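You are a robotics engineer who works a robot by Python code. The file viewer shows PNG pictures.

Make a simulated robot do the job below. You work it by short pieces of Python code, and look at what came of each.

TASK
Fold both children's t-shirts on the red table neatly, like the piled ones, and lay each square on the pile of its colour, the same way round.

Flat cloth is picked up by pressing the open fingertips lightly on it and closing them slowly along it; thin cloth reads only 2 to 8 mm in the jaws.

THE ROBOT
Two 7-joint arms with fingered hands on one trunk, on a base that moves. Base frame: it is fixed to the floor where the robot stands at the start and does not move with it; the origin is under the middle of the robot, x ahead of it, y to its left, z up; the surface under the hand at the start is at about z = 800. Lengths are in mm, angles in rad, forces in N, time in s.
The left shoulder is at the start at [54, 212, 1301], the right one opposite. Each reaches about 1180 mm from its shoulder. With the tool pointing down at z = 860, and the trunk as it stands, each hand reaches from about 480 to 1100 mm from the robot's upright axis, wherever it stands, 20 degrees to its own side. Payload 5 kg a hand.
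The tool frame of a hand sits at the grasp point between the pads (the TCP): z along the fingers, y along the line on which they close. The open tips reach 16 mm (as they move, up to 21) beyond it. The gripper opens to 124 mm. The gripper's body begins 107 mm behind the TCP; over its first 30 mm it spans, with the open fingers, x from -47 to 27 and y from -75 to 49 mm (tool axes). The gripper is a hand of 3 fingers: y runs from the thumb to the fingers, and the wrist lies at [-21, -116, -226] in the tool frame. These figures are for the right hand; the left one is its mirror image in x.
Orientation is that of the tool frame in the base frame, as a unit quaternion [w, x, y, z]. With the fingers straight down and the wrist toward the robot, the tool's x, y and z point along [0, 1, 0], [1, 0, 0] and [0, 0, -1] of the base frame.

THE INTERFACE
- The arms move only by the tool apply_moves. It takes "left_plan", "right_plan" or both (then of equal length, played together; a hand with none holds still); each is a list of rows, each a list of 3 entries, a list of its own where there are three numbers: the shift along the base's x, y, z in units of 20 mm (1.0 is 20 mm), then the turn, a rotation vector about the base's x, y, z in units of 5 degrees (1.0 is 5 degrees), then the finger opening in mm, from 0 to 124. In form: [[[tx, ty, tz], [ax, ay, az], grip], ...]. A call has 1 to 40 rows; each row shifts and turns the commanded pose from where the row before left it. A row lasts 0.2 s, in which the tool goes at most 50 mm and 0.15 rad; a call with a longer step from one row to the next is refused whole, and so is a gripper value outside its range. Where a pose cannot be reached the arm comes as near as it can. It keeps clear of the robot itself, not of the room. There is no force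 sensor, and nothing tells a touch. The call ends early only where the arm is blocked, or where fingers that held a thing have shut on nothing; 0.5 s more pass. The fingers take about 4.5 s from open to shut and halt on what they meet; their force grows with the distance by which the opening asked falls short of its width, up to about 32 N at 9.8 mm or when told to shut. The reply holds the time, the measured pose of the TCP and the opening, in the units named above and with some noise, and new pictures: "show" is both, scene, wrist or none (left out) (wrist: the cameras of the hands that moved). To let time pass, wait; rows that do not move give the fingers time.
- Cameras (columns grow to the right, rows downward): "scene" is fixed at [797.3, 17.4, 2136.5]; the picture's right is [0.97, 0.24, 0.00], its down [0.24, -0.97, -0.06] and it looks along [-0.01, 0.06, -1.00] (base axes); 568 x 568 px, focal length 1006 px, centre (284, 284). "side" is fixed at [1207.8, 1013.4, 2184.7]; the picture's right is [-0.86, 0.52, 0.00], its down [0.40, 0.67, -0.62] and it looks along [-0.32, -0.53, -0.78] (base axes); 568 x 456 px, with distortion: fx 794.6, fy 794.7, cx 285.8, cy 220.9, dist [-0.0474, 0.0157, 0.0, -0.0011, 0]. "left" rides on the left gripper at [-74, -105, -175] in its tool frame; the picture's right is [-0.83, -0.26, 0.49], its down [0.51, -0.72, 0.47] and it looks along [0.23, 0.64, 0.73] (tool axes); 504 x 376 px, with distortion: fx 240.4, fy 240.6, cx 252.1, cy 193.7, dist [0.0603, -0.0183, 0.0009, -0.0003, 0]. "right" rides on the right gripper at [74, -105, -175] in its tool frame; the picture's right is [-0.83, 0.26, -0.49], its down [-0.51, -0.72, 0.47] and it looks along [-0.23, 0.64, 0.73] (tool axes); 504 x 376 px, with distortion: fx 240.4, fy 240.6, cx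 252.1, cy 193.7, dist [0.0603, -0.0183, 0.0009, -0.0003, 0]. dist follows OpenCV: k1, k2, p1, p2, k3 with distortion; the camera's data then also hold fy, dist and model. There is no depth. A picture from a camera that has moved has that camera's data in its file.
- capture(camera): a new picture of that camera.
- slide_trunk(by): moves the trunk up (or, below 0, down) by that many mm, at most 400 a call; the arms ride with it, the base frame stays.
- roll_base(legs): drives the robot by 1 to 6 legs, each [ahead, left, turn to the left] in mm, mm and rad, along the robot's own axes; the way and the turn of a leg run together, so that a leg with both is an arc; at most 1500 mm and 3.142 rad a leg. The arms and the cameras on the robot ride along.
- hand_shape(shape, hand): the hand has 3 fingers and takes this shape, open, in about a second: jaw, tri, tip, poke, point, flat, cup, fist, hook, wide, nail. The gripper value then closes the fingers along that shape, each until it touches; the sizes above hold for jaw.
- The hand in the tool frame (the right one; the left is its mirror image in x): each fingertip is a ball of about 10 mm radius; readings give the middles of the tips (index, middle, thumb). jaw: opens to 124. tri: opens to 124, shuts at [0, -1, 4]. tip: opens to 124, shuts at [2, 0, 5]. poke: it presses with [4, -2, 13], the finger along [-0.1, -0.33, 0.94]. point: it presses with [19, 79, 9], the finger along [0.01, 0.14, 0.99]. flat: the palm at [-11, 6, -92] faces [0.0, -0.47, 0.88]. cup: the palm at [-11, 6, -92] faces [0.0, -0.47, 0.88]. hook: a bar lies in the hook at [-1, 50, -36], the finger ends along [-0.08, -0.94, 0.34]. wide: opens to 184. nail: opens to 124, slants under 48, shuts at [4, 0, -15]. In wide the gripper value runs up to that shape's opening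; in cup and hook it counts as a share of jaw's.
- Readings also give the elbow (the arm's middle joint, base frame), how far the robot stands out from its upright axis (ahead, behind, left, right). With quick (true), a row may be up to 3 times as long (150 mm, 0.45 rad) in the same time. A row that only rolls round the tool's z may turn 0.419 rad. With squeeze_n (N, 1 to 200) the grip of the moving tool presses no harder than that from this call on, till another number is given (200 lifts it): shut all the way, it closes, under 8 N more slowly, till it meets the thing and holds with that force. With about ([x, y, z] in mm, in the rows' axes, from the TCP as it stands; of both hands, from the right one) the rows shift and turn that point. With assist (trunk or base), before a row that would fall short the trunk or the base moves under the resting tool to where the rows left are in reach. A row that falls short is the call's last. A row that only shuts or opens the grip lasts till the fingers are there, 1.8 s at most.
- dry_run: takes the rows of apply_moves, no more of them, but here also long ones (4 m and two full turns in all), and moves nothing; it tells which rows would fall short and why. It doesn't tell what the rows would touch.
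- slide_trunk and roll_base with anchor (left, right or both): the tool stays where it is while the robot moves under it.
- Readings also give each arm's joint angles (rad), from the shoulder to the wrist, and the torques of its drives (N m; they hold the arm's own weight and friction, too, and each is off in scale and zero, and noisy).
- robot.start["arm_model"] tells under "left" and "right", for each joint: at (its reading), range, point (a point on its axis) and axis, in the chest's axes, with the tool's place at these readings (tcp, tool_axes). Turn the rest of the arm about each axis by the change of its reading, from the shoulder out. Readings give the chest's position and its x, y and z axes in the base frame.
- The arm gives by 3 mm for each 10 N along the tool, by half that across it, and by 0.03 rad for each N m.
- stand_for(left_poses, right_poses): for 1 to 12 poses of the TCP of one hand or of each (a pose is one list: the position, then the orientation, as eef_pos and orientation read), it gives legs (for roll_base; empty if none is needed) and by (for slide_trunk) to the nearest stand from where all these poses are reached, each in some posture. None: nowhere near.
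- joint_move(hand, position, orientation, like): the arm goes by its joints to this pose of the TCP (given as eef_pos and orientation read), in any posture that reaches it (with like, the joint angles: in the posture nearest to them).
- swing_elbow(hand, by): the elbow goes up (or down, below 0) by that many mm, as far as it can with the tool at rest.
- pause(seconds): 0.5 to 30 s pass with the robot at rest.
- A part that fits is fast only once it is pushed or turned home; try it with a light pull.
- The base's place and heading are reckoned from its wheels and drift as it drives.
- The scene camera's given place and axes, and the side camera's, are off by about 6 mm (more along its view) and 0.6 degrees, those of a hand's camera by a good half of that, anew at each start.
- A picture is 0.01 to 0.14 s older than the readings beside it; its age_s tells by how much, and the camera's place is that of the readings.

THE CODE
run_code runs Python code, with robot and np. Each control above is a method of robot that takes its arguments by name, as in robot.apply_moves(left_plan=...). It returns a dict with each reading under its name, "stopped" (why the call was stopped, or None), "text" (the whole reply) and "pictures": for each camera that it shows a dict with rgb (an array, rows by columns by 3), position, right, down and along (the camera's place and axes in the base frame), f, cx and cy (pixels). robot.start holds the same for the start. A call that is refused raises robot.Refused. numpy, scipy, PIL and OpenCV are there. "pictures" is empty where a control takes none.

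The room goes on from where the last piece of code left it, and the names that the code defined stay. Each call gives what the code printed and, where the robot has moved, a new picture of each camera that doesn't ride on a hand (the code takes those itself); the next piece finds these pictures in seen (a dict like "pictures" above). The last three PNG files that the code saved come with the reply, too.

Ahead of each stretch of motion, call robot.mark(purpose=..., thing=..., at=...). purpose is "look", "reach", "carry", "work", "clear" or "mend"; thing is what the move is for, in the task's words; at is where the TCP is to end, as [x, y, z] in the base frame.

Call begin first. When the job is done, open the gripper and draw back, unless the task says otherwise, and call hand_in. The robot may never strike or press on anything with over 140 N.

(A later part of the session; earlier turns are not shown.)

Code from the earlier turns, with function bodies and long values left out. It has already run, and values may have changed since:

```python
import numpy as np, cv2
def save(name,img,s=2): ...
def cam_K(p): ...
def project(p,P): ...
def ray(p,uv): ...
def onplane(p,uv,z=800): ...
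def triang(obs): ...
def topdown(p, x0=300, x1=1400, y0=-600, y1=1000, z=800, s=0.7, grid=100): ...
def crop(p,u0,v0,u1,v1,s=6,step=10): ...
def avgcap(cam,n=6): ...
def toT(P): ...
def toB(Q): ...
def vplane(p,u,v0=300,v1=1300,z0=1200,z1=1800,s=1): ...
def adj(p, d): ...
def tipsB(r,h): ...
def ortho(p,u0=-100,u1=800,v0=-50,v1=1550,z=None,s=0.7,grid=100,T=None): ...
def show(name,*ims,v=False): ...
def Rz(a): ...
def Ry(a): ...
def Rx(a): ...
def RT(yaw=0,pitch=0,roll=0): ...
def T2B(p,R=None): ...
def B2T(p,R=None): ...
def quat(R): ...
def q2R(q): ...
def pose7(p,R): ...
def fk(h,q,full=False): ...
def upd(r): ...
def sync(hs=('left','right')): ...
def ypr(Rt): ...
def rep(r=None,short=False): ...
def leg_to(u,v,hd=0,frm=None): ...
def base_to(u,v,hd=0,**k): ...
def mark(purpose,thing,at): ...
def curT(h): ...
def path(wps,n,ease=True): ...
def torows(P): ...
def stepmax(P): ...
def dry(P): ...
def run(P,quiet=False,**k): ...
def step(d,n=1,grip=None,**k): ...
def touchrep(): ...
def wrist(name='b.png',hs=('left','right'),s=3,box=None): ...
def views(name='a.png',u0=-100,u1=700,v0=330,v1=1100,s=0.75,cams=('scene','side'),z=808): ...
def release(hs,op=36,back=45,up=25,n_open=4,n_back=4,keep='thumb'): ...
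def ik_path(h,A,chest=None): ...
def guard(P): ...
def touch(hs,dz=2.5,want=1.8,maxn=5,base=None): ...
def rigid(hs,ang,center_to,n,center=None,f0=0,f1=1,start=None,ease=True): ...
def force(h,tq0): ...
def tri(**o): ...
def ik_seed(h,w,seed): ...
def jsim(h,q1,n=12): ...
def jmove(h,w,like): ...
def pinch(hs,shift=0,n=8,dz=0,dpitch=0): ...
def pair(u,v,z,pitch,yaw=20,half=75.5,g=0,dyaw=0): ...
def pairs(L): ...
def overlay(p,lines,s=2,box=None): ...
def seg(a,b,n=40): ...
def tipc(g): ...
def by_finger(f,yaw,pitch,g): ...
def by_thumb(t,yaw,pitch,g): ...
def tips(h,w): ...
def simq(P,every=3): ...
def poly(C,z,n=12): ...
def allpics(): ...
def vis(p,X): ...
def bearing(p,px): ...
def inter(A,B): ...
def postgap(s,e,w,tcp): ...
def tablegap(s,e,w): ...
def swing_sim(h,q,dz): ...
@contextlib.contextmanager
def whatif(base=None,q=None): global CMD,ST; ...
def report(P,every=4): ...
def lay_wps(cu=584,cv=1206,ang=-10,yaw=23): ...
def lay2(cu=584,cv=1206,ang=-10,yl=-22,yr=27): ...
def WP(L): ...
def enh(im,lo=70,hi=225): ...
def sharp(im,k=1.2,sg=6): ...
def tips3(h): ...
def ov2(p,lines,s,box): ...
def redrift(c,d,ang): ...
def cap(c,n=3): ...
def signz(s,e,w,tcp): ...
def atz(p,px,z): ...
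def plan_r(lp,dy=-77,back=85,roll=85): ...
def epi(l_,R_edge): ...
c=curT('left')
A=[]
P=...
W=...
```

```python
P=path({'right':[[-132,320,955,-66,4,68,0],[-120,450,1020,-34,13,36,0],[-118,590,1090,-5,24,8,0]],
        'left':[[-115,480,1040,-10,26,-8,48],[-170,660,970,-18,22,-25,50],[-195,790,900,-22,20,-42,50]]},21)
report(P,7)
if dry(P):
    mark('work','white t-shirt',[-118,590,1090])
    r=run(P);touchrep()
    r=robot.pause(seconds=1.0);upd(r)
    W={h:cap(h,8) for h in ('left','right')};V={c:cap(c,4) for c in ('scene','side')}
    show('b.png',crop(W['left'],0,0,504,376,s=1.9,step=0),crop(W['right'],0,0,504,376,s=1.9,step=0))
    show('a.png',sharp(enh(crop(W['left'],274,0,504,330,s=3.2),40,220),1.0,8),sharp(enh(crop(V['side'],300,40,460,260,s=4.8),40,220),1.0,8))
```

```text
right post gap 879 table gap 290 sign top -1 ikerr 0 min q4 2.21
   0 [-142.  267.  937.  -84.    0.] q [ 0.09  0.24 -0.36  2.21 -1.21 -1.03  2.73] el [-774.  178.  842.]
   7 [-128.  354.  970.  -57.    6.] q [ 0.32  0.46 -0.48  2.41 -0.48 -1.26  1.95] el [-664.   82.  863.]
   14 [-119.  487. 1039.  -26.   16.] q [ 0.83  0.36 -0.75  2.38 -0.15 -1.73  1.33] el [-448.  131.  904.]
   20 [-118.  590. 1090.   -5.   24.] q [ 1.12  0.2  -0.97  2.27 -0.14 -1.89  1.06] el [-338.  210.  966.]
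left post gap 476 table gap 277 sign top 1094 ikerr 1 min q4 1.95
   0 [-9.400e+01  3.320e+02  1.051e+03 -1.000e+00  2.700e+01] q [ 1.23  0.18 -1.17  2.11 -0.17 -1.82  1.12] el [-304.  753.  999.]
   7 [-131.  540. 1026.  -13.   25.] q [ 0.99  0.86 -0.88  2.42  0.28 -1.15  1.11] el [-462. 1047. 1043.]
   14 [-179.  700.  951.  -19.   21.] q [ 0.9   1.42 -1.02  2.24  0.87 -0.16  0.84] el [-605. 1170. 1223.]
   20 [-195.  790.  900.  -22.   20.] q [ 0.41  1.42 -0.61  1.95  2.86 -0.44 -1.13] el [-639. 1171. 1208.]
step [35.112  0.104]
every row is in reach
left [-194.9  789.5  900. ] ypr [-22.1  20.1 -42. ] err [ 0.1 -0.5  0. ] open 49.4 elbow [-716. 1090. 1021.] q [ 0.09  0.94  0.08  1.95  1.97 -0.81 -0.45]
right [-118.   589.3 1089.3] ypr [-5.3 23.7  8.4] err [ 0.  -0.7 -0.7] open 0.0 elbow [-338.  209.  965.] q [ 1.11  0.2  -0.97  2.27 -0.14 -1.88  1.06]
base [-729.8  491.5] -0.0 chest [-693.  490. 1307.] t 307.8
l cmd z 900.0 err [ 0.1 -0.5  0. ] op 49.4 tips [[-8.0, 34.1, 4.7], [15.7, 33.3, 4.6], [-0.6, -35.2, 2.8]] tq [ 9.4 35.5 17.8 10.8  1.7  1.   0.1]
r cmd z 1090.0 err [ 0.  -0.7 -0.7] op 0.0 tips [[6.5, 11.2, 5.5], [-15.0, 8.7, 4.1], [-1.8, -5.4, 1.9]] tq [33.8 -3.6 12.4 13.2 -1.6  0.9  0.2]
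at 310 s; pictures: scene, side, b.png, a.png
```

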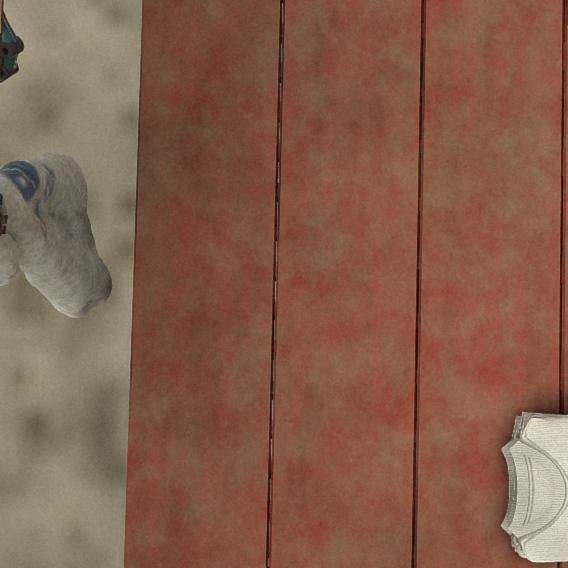

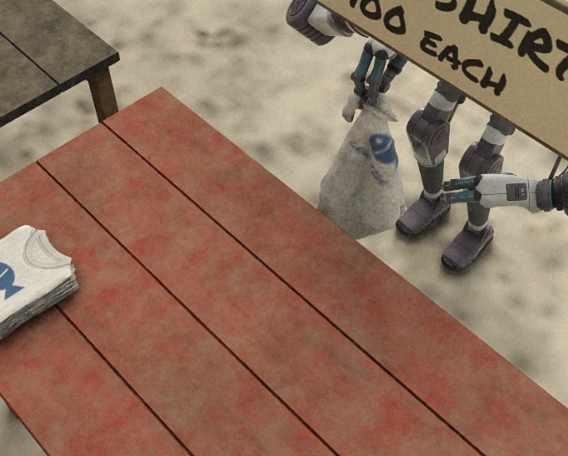

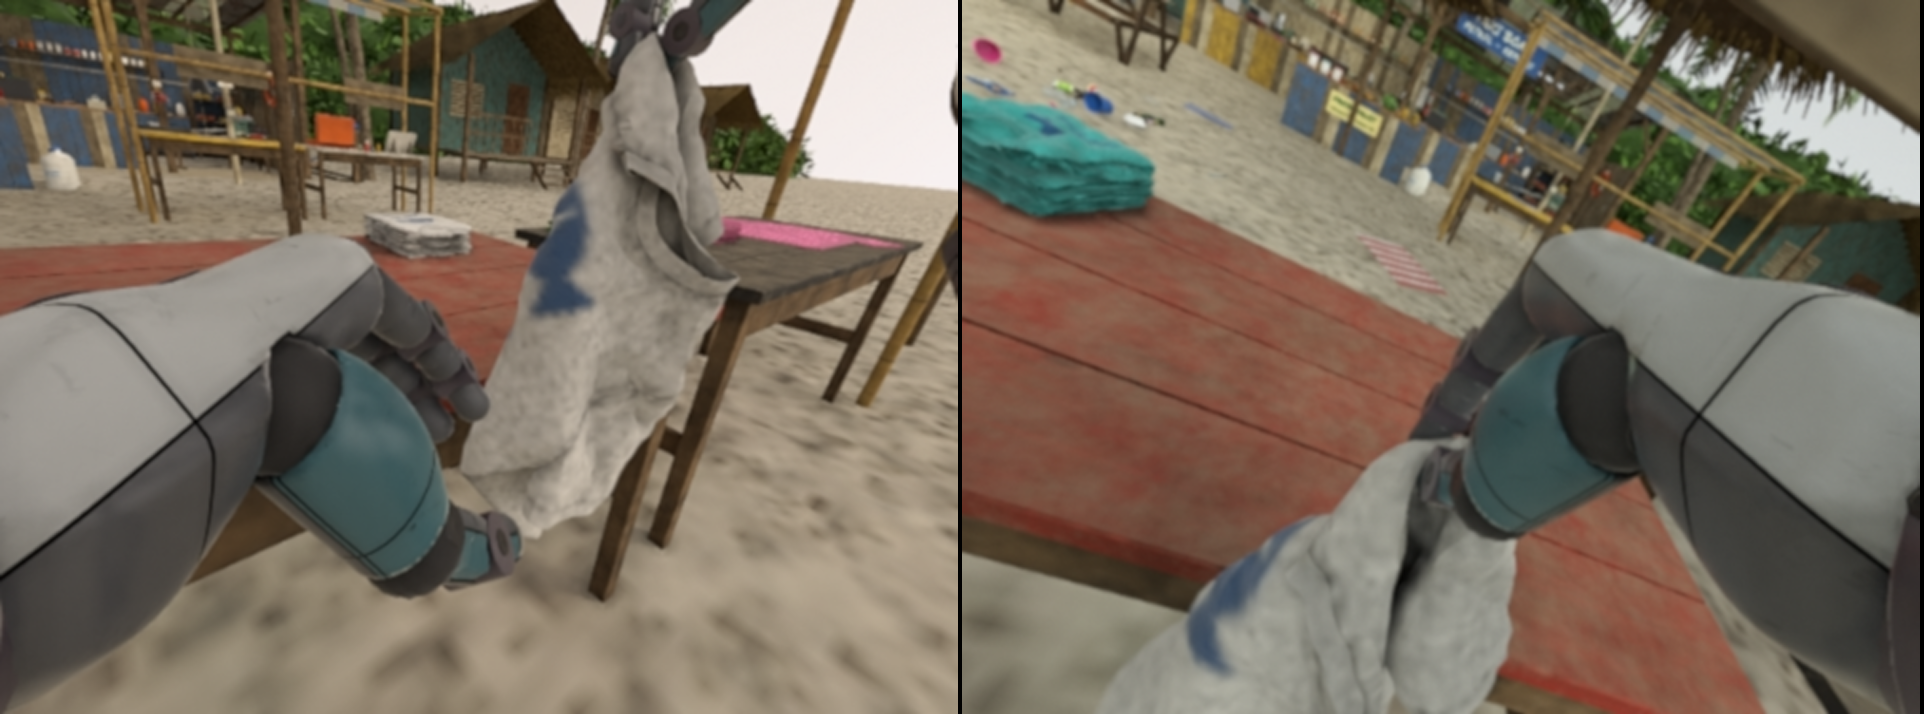

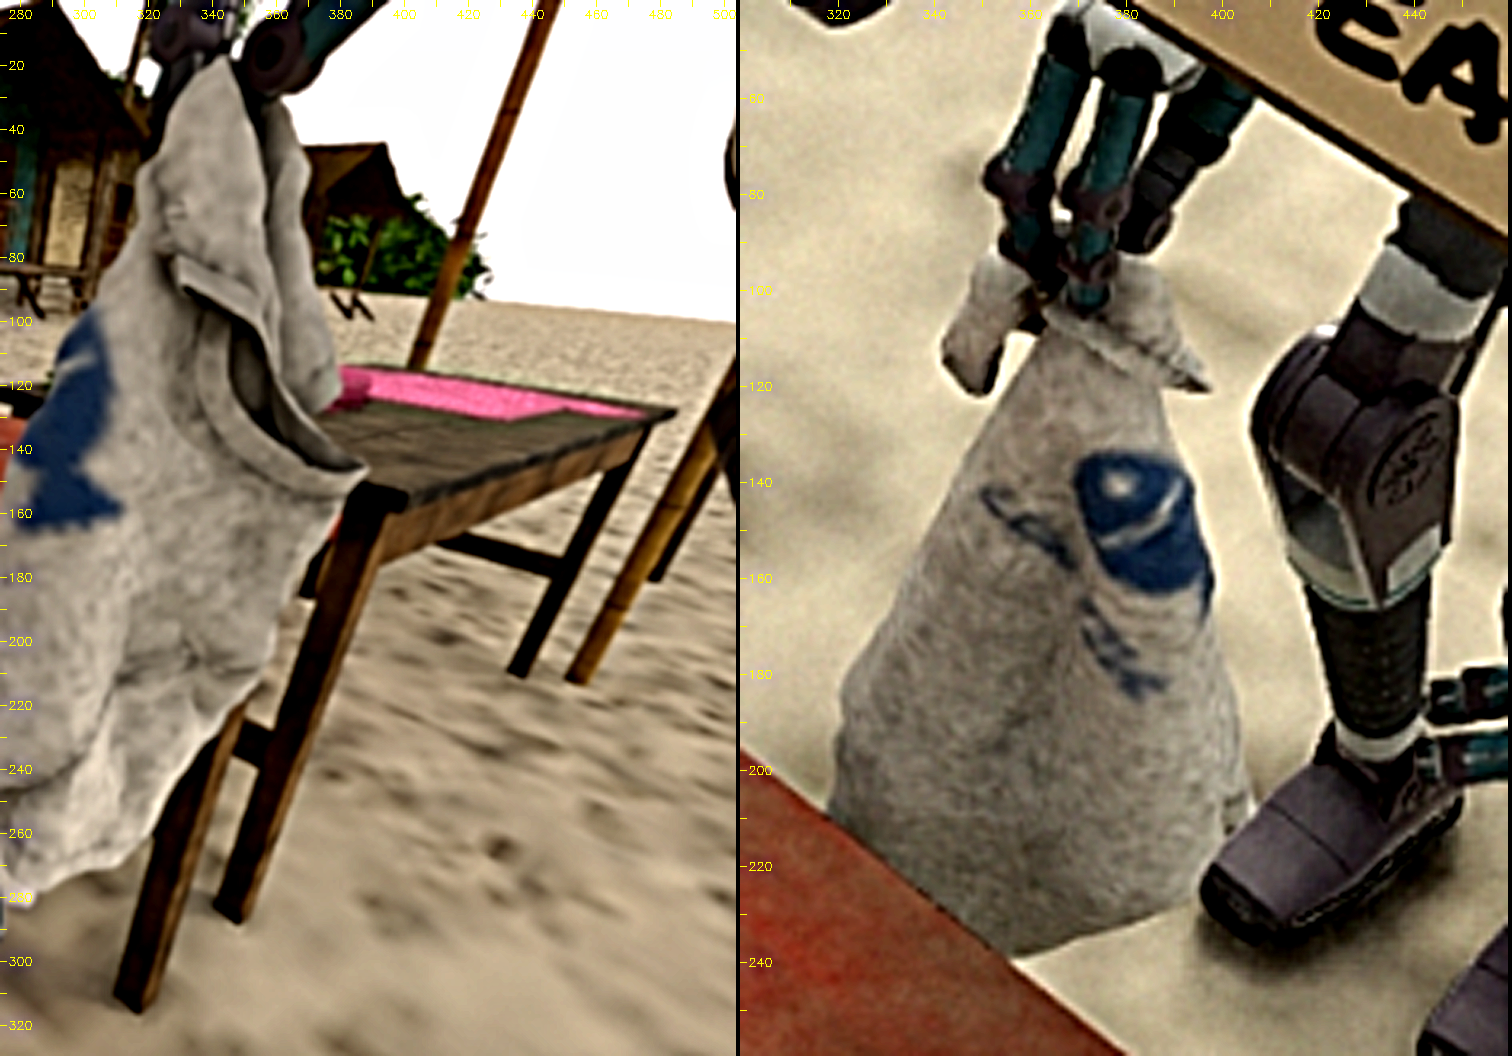

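```python
Wp=dict(W)
def atv(p,px,v):
    d=ray(p,px)[0];o=B2T(p['position']);e=B2T(p['position']+d*100)-o;return np.round(o+e*((v-o[1])/e[1]))
for px in ((386,148),(372,163),(362,185),(358,207),(330,250),(331,85)):
    print(px,[atv(W['left'],px,v).tolist() for v in (570,600,630)])
print('near collar tip',tri(left=(331,85),side=(396,120)), 'fish tail',tri(left=(311,162),side=(396,172)))
show('a.png',sharp(enh(crop(W['right'],60,220,320,376,s=5),40,220),1.0,8))
```

```text
(386, 148) [[-202.0, 570.0, 960.0], [-213.0, 600.0, 966.0], [-223.0, 630.0, 972.0]]
(372, 163) [[-192.0, 570.0, 936.0], [-203.0, 600.0, 944.0], [-215.0, 630.0, 953.0]]
(362, 185) [[-188.0, 570.0, 902.0], [-200.0, 600.0, 913.0], [-212.0, 630.0, 925.0]]
(358, 207) [[-192.0, 570.0, 868.0], [-204.0, 600.0, 882.0], [-215.0, 630.0, 896.0]]
(330, 250) [[-170.0, 570.0, 771.0], [-183.0, 600.0, 794.0], [-197.0, 630.0, 817.0]]
(331, 85) [[-102.0, 570.0, 1026.0], [-122.0, 600.0, 1026.0], [-141.0, 630.0, 1026.0]]
near collar tip (array([-148.2,  637.4, 1028.3]), array([2.5, 2.5])) fish tail (array([-139.5,  659. ,  923.8]), array([18.7, 18.7]))
at 310 s; pictures: a.png
```

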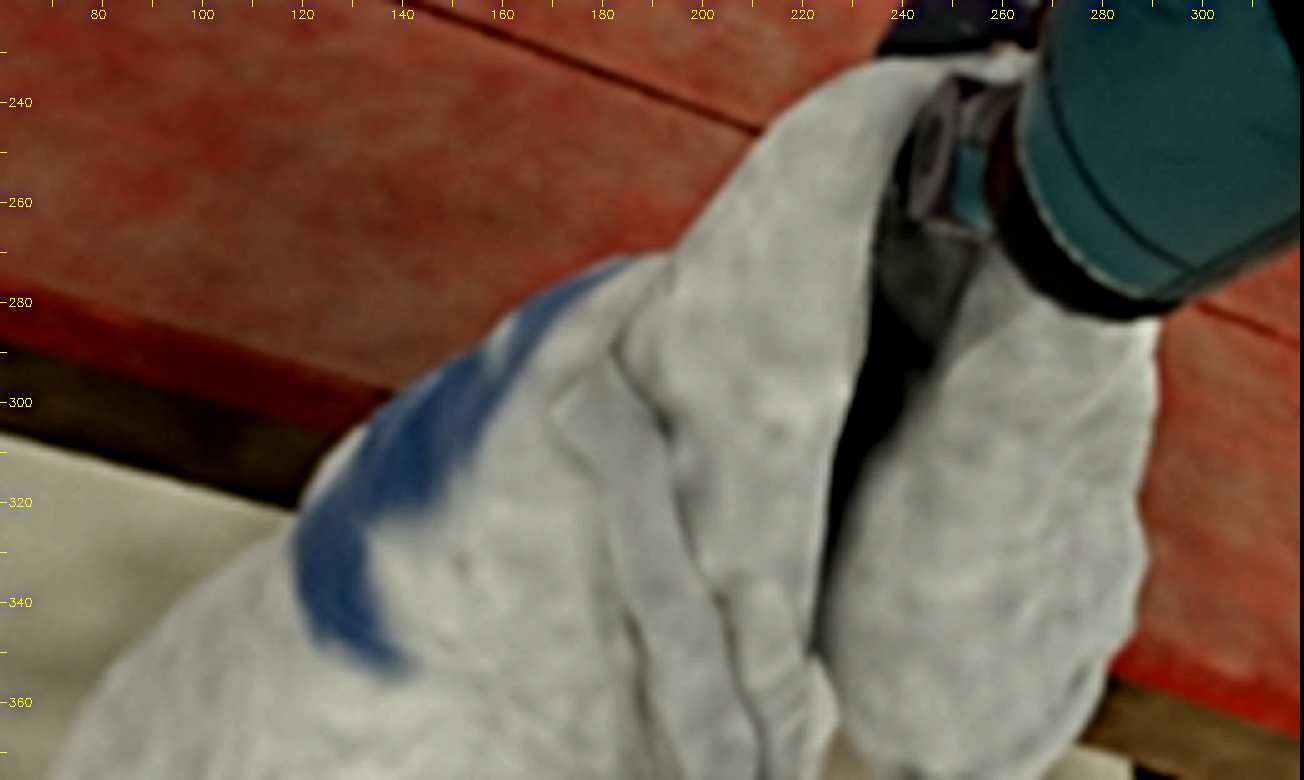

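```python
P=path({'left':[[-245,745,900,12,12,-58,48],[-275,690,900,45,5,-74,46],[-278,640,902,72,0,-85,45]]},15)
report(P,7)
if dry(P):
    mark('reach','white t-shirt',[-278,640,902])
    r=run(P)
    W={h:cap(h,8) for h in ('left','right')};V={c:cap(c,4) for c in ('scene','side')}
    show('b.png',crop(W['left'],0,0,504,376,s=1.9,step=0),crop(W['right'],0,0,504,376,s=1.9,step=0))
    show('a.png',sharp(enh(crop(W['left'],200,130,440,376,s=4),40,220),1.0,8),sharp(enh(crop(Wp['left'],290,70,410,270,s=4.92),40,220),1.0,8))
```

```text
left post gap 482 table gap 297 sign top -1 ikerr 5 min q4 1.96
   0 [-198.  788.  900.  -21.   20.] q [ 0.06  0.94  0.09  1.96  1.96 -0.78 -0.43] el [-722. 1090. 1023.]
   7 [-264.  719.  900.   28.    8.] q [-0.31  0.44  0.19  2.34  0.94 -0.38  0.7 ] el [-914.  913.  942.]
   14 [-278.  640.  902.   72.    0.] q [-0.42 -0.4  -0.02  2.31  0.55  0.04  0.63] el [-960.  515.  964.]
   14 [-278.  640.  902.   72.    0.] q [-0.42 -0.4  -0.02  2.31  0.55  0.04  0.63] el [-960.  515.  964.]
step [14.876  0.144]
every row is in reach
left [-277.9  639.2  902.2] ypr [ 72.2   0.3 -84.8] err [ 0.1 -0.8  0.2] open 46.6 elbow [-932.  783.  904.] q [-0.28  0.2  -0.39  2.31 -1.48 -0.77  2.91]
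right [-118.1  588.9 1089.7] ypr [-5.2 23.9  7.9] err [-0.1 -1.1 -0.3] open 0.0 elbow [-338.  210.  966.] q [ 1.12  0.2  -0.97  2.27 -0.14 -1.89  1.05]
base [-729.8  491.6] -0.0 chest [-693.  490. 1307.] t 316.7
at 318 s; pictures: scene, side, b.png, a.png
```

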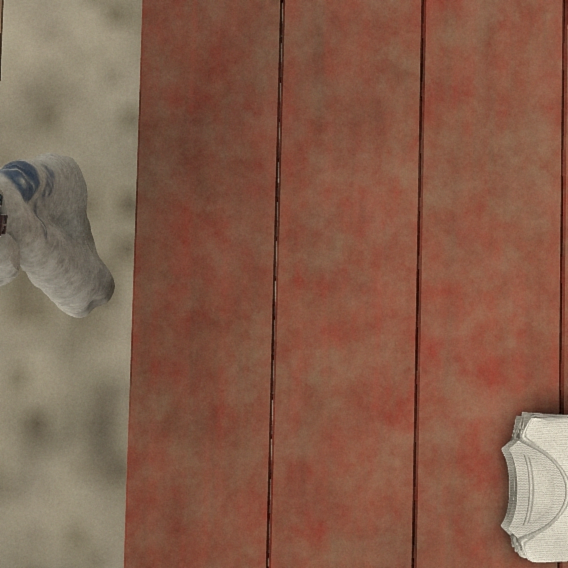

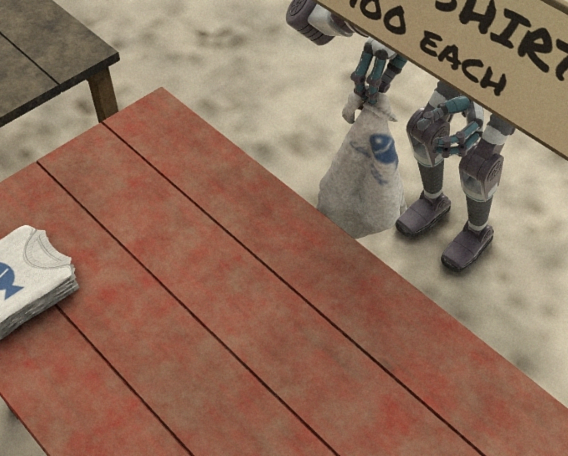

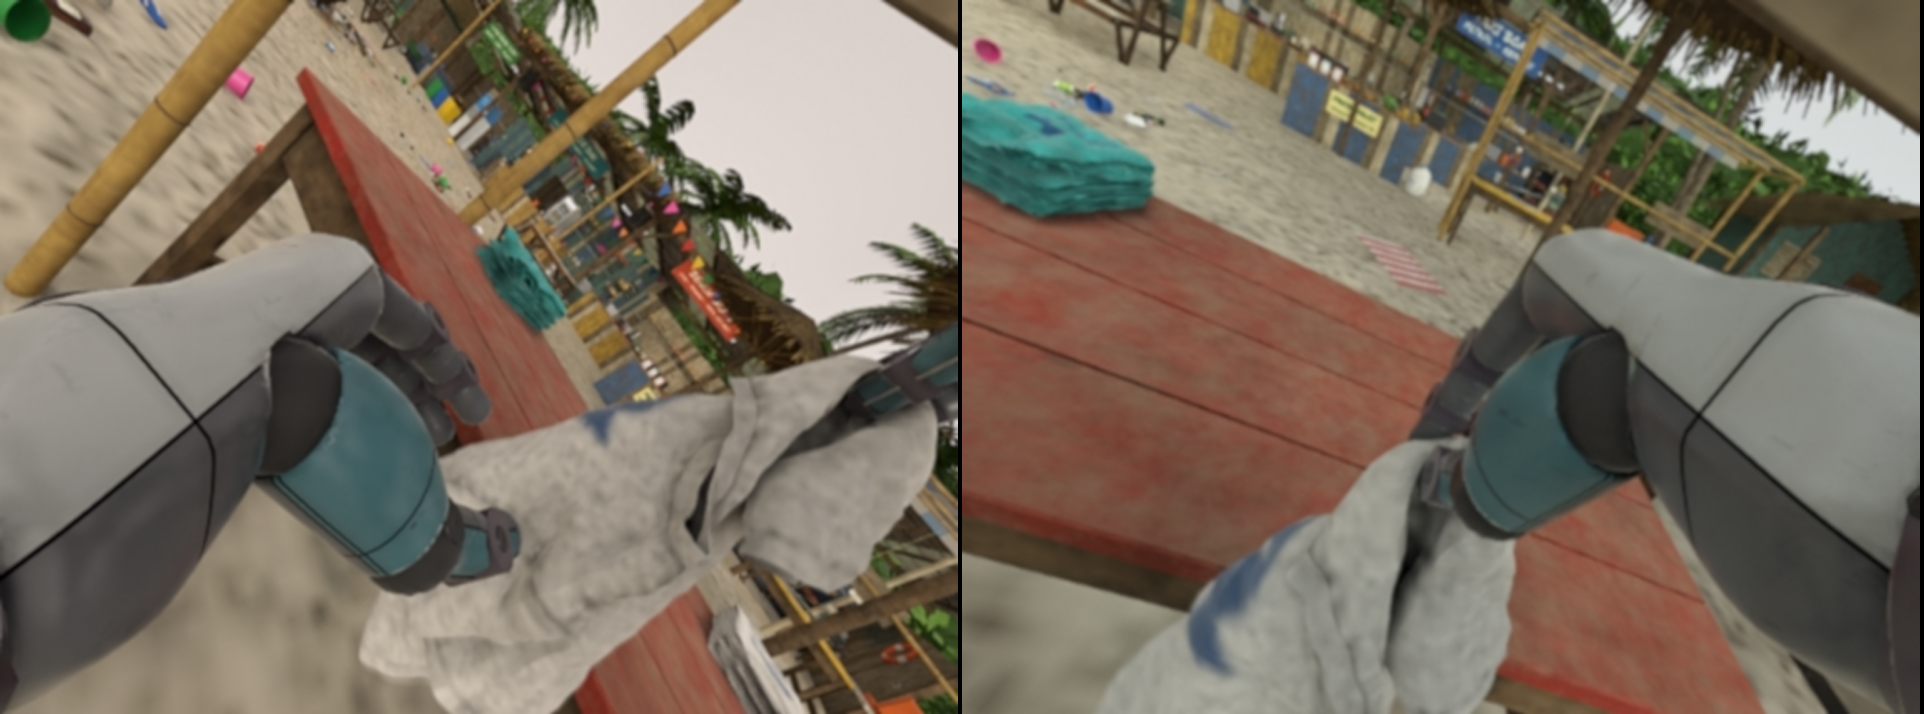

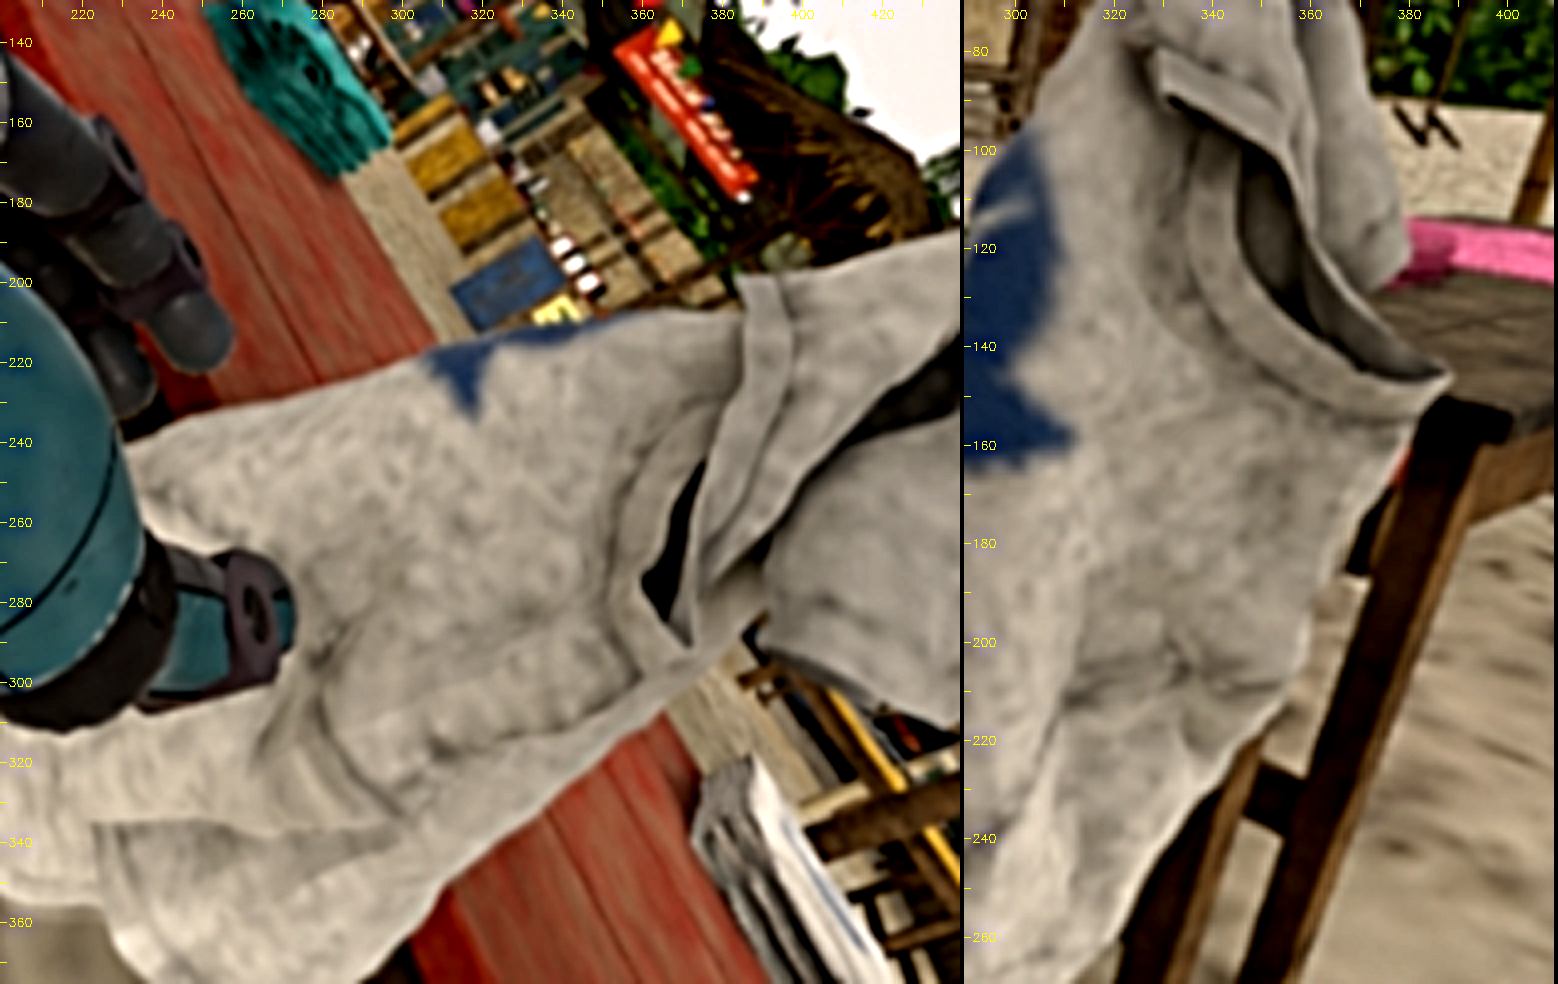

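```python
def tri2(*obs):
    X,r=triang(list(obs));return np.round(B2T(X),1),np.round(r,1)
A_,B_=Wp['left'],W['left']
for nm,a,b in (('collar tip',(387,147),(372,291)),('collar seam',(380,156),(359,299)),('sleeve seam edge',(354,211),(298,332)),('sleeve seam mid',(333,205),(280,295)),('fish tail',(311,158),(317,232)),('R tip',(329,82),(385,199)),('neck low',(345,120),(364,262))):
    print(nm,tri2((A_,a),(B_,b)))
edge=np.vstack([np.linspace(a,b,40) for a,b in (((359,299),(340,310)),((340,310),(310,320)),((310,320),(298,332)),((298,332),(270,348)))])
for a in ((375,163),(366,180),(360,195),(357,207),(345,222)):
    best=min((tri2((A_,a),(B_,tuple(b)))[1][0],tuple(np.round(b,1).tolist())) for b in edge);print(a,best,tri2((A_,a),(B_,best[1]))[0])
show('a.png',sharp(enh(crop(W['left'],250,250,400,376,s=9),70,200),1.0,14))
```

```text
collar tip (array([-197.8,  554.9,  958.6]), array([0.4, 0.4]))
collar seam (array([-192.3,  552.7,  943.7]), array([0.1, 0.1]))
sleeve seam edge (array([-178.7,  549.1,  856.1]), array([7.6, 7.6]))
sleeve seam mid (array([-163.4,  587.8,  859.5]), array([2.4, 2.4]))
fish tail (array([-138.4,  634.8,  935.3]), array([1.2, 1.2]))
R tip (array([-136.6,  628.9, 1027. ]), array([2.4, 2.4]))
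neck low (array([-141.6,  577.1,  973.8]), array([10.5, 10.5]))
(375, 163) (np.float64(0.0), (349.7, 304.4)) [-188.5  551.3  932.2]
(366, 180) (np.float64(0.1), (326.2, 314.6)) [-184.   551.3  904.1]
(360, 195) (np.float64(0.1), (306.0, 324.0)) [-182.4  551.1  878.3]
(357, 207) (np.float64(0.1), (290.8, 336.1)) [-182.1  546.9  855.5]
(345, 222) (np.float64(0.1), (270.7, 347.6)) [-169.3  543.4  819.1]
at 318 s; pictures: a.png
```

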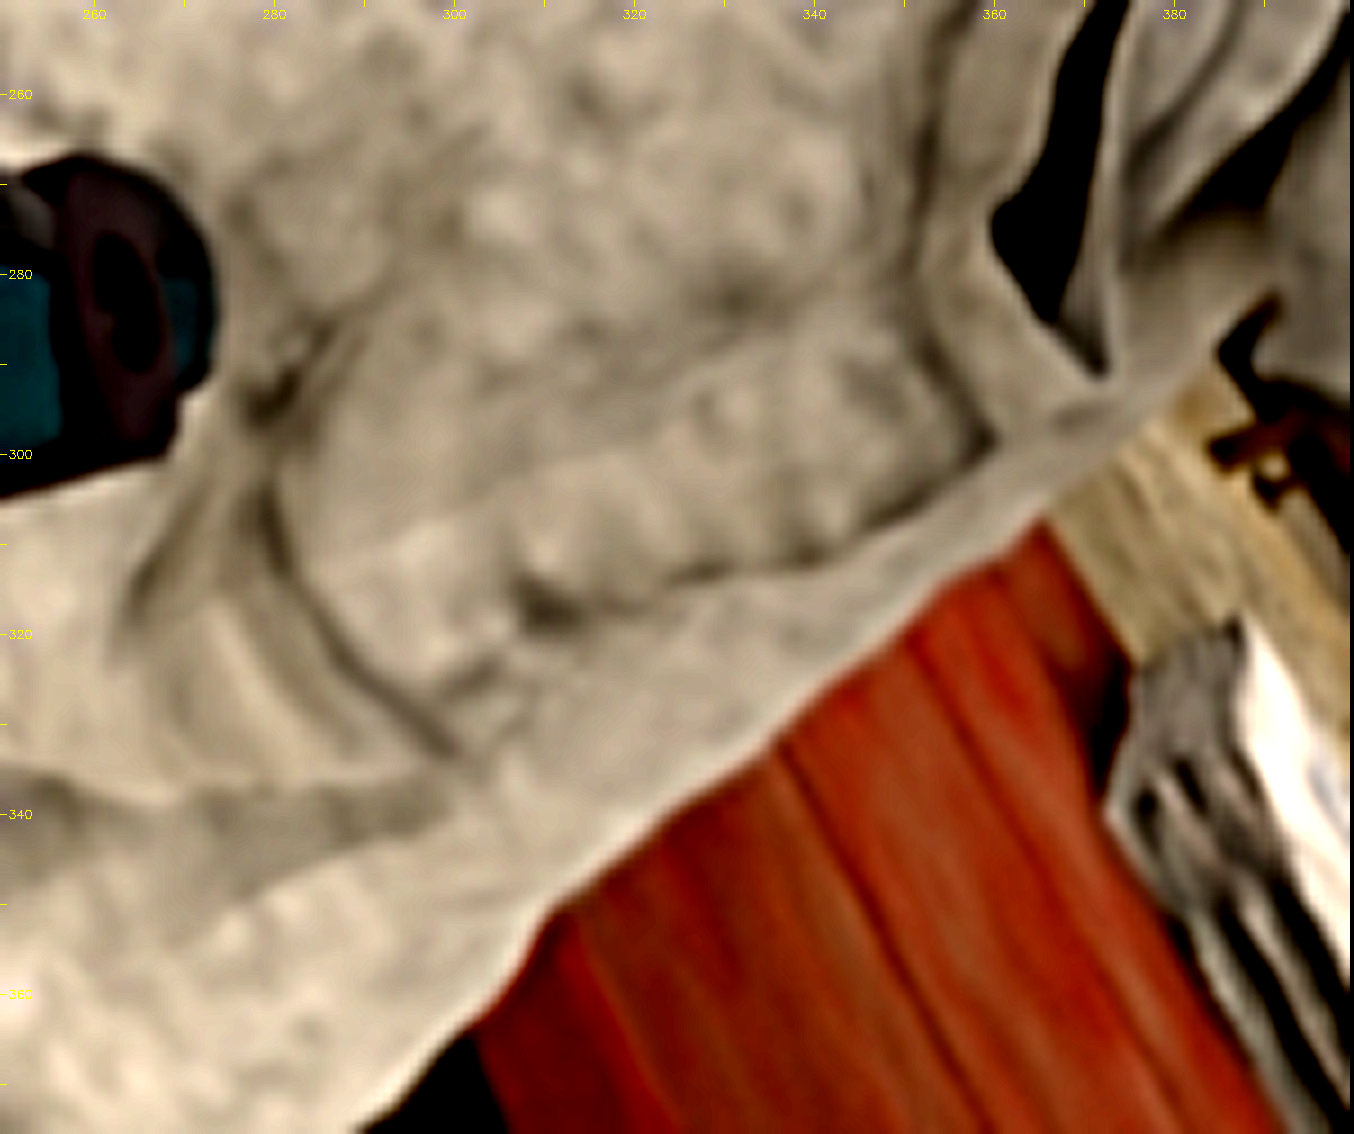

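```python
for w in ([-118,585,1095,-60,12,48,0],[-118,575,1095,-68,8,55,0],[-118,590,1100,-55,15,40,0]):
    P=path({'right':[w]},12);report(P,11);dry(P)
```

```text
right post gap 866 table gap 291 sign top -1 ikerr 0 min q4 2.20
   0 [-118.  590. 1090.   -6.   24.] q [ 1.11  0.2  -0.97  2.27 -0.15 -1.89  1.07] el [-339.  213.  964.]
   11 [-118.  585. 1095.  -60.   12.] q [ 0.91  0.02 -0.98  2.2  -0.74 -2.01  1.75] el [-411.  299.  900.]
   11 [-118.  585. 1095.  -60.   12.] q [ 0.91  0.02 -0.98  2.2  -0.74 -2.01  1.75] el [-411.  299.  900.]
step [0.744 0.111]
every row is in reach
right post gap 862 table gap 291 sign top -1 ikerr 0 min q4 2.19
   0 [-118.  590. 1090.   -6.   24.] q [ 1.11  0.2  -0.97  2.27 -0.15 -1.89  1.07] el [-339.  213.  964.]
   11 [-118.  575. 1095.  -68.    8.] q [ 0.87  0.   -0.98  2.19 -0.84 -1.99  1.89] el [-429.  306.  889.]
   11 [-118.  575. 1095.  -68.    8.] q [ 0.87  0.   -0.98  2.19 -0.84 -1.99  1.89] el [-429.  306.  889.]
step [1.664 0.133]
every row is in reach
right post gap 858 table gap 290 sign top -1 ikerr 3 min q4 2.18
   0 [-118.  590. 1090.   -6.   24.] q [ 1.11  0.2  -0.97  2.27 -0.15 -1.89  1.06] el [-338.  213.  965.]
   11 [-118.  590. 1100.  -55.   15.] q [ 0.89 -0.06 -0.92  2.18 -0.76 -2.01  1.52] el [-419.  333.  898.]
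   11 [-118.  590. 1100.  -55.   15.] q [ 0.89 -0.06 -0.92  2.18 -0.76 -2.01  1.52] el [-419.  333.  898.]
step [1.053 0.095]
every row is in reach
at 319 s; pictures: scene, side
```

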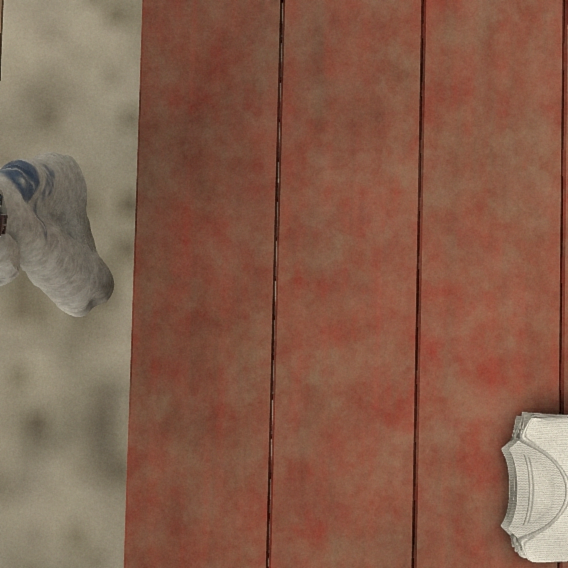

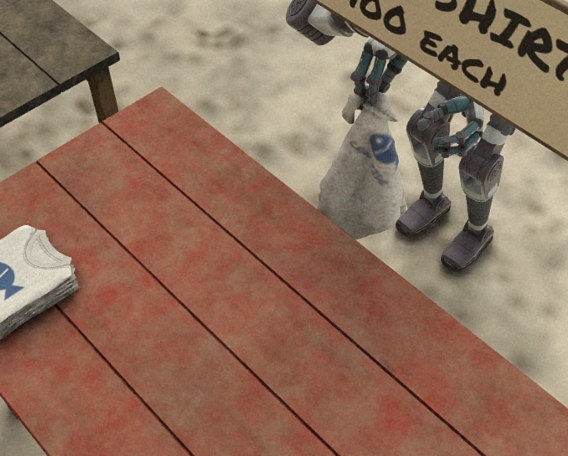

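```python
P=path({'right':[[-118,580,1100,-68,8,55,0]]},13)
if dry(P):
    mark('work','white t-shirt',[-118,580,1100])
    r=run(P);touchrep()
    r=robot.pause(seconds=1.5);upd(r)
    W={h:cap(h,8) for h in ('left','right')};V={c:cap(c,4) for c in ('scene','side')}
    show('b.png',crop(W['left'],0,0,504,376,s=1.9,step=0),crop(W['right'],0,0,504,376,s=1.9,step=0))
    show('a.png',sharp(enh(crop(W['left'],200,130,440,376,s=4),40,220),1.0,8),sharp(enh(crop(V['side'],320,60,460,250,s=5.18),40,220),1.0,8))
```

```text
step [1.347 0.121]
every row is in reach
left [-277.4  639.   901.5] ypr [ 72.1   0.4 -84.8] err [ 0.6 -1.  -0.5] open 46.6 elbow [-932.  783.  905.] q [-0.28  0.2  -0.39  2.31 -1.48 -0.77  2.91]
right [-117.6  579.2 1100.1] ypr [-67.9   8.   55. ] err [ 0.4 -0.8  0.1] open 0.0 elbow [-432.  317.  889.] q [ 0.86 -0.02 -0.97  2.18 -0.86 -1.98  1.87]
base [-729.7  491.6] -0.0 chest [-693.  490. 1308.] t 321.6
l cmd z 902.0 err [ 0.6 -1.  -0.5] op 46.6 tips [[-8.6, 31.8, 5.0], [15.6, 33.1, 4.6], [-0.1, -34.5, 3.3]] tq [-4.3  0.9 -0.4 18.  -1.8  0.6 -0.1]
r cmd z 1100.0 err [ 0.4 -0.8  0.1] op 0.0 tips [[6.5, 11.2, 5.5], [-15.0, 8.7, 4.1], [-1.3, -5.3, 2.5]] tq [ 27.4 -13.7   6.7  16.3  -1.6   1.    0.1]
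at 323 s; pictures: scene, side, b.png, a.png
```

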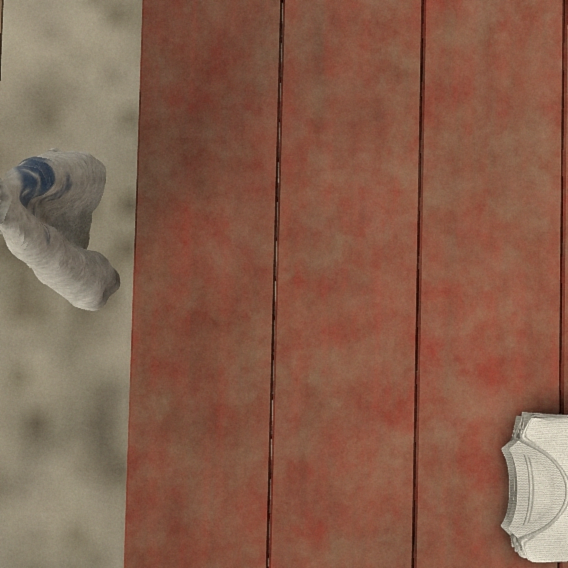

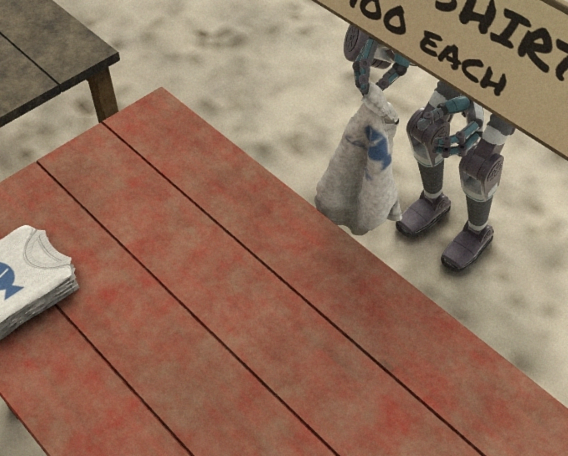

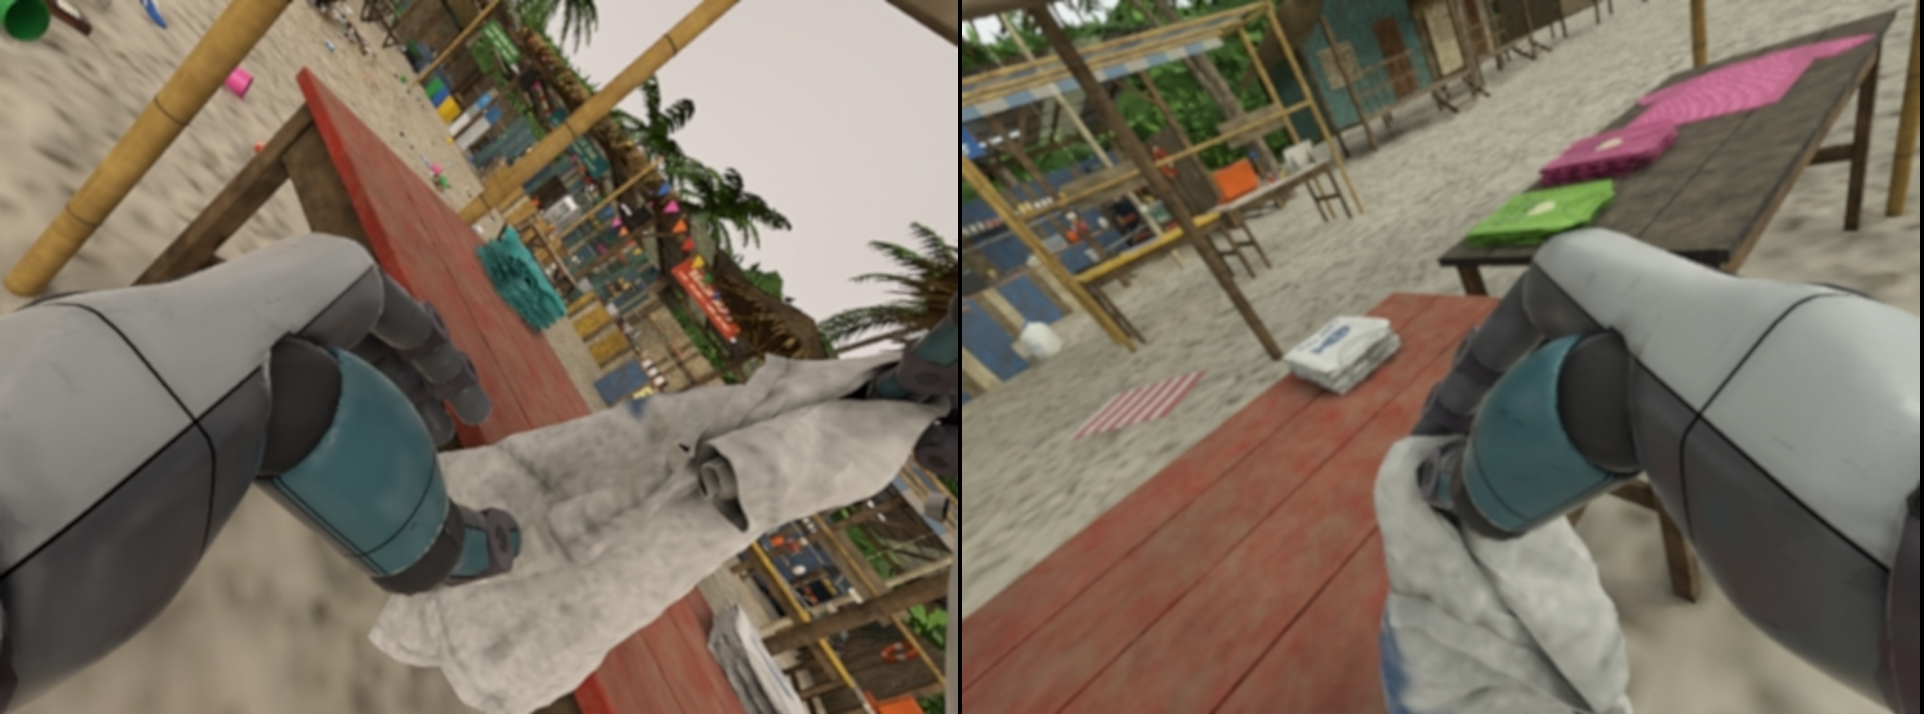

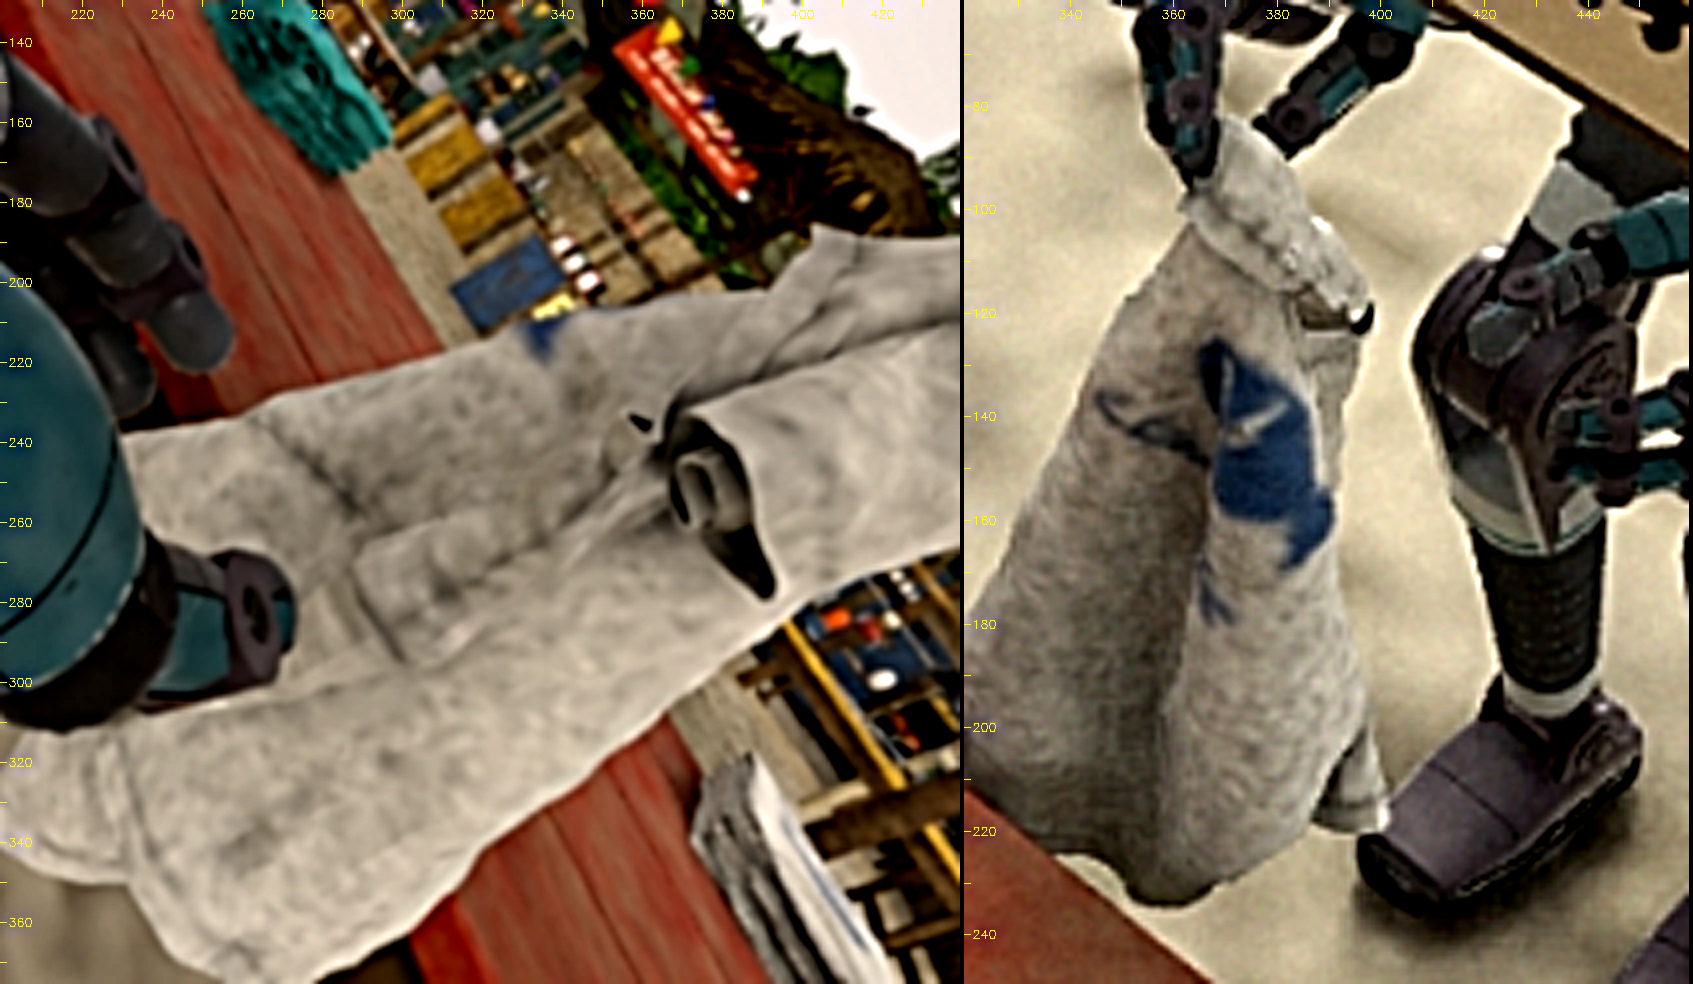

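```python
Wp=dict(W)
def atu(p,px,u):
    d=ray(p,px)[0];o=B2T(p['position']);e=B2T(p['position']+d*100)-o;return np.round(o+e*((u-o[0])/e[0]))
for px in ((363,243),(350,250),(338,262),(312,277),(302,295),(290,260),(265,235)):
    print(px,[atu(W['left'],px,u).tolist() for u in (-200,-175,-150)])
P=path({'left':[[-245,598,878,75,0,-84,48]]},6)
if dry(P):
    mark('reach','white t-shirt',[-245,598,878])
    r=run(P)
    W={h:cap(h,10) for h in ('left','right')}
    show('a.png',sharp(enh(crop(W['left'],240,150,420,330,s=5),60,210),1.0,10),sharp(enh(crop(Wp['left'],240,170,420,350,s=5),60,210),1.0,10))
```

```text
(363, 243) [[-200.0, 595.0, 977.0], [-175.0, 596.0, 976.0], [-150.0, 597.0, 975.0]]
(350, 250) [[-200.0, 595.0, 963.0], [-175.0, 596.0, 961.0], [-150.0, 596.0, 958.0]]
(338, 262) [[-200.0, 590.0, 946.0], [-175.0, 591.0, 943.0], [-150.0, 591.0, 939.0]]
(312, 277) [[-200.0, 589.0, 915.0], [-175.0, 589.0, 908.0], [-150.0, 590.0, 901.0]]
(302, 295) [[-200.0, 578.0, 896.0], [-175.0, 578.0, 887.0], [-150.0, 577.0, 878.0]]
(290, 260) [[-200.0, 615.0, 902.0], [-175.0, 617.0, 894.0], [-150.0, 620.0, 886.0]]
(265, 235) [[-200.0, 654.0, 889.0], [-175.0, 660.0, 880.0], [-150.0, 666.0, 870.0]]
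step [1.3013e+01 1.2000e-02]
every row is in reach
left [-244.2  598.   878. ] ypr [ 74.9  -0.  -83.8] err [ 0.8 -0.   0. ] open 47.8 elbow [-858.  796.  867.] q [-0.1   0.24 -0.56  2.2  -1.46 -1.    2.89]
right [-117.8  579.5 1100.2] ypr [-67.8   8.   54.9] err [ 0.2 -0.5  0.2] open 0.0 elbow [-432.  318.  888.] q [ 0.86 -0.02 -0.96  2.19 -0.86 -1.98  1.86]
base [-729.8  491.6] -0.0 chest [-693.  490. 1307.] t 324.7
at 325 s; pictures: scene, side, a.png
```

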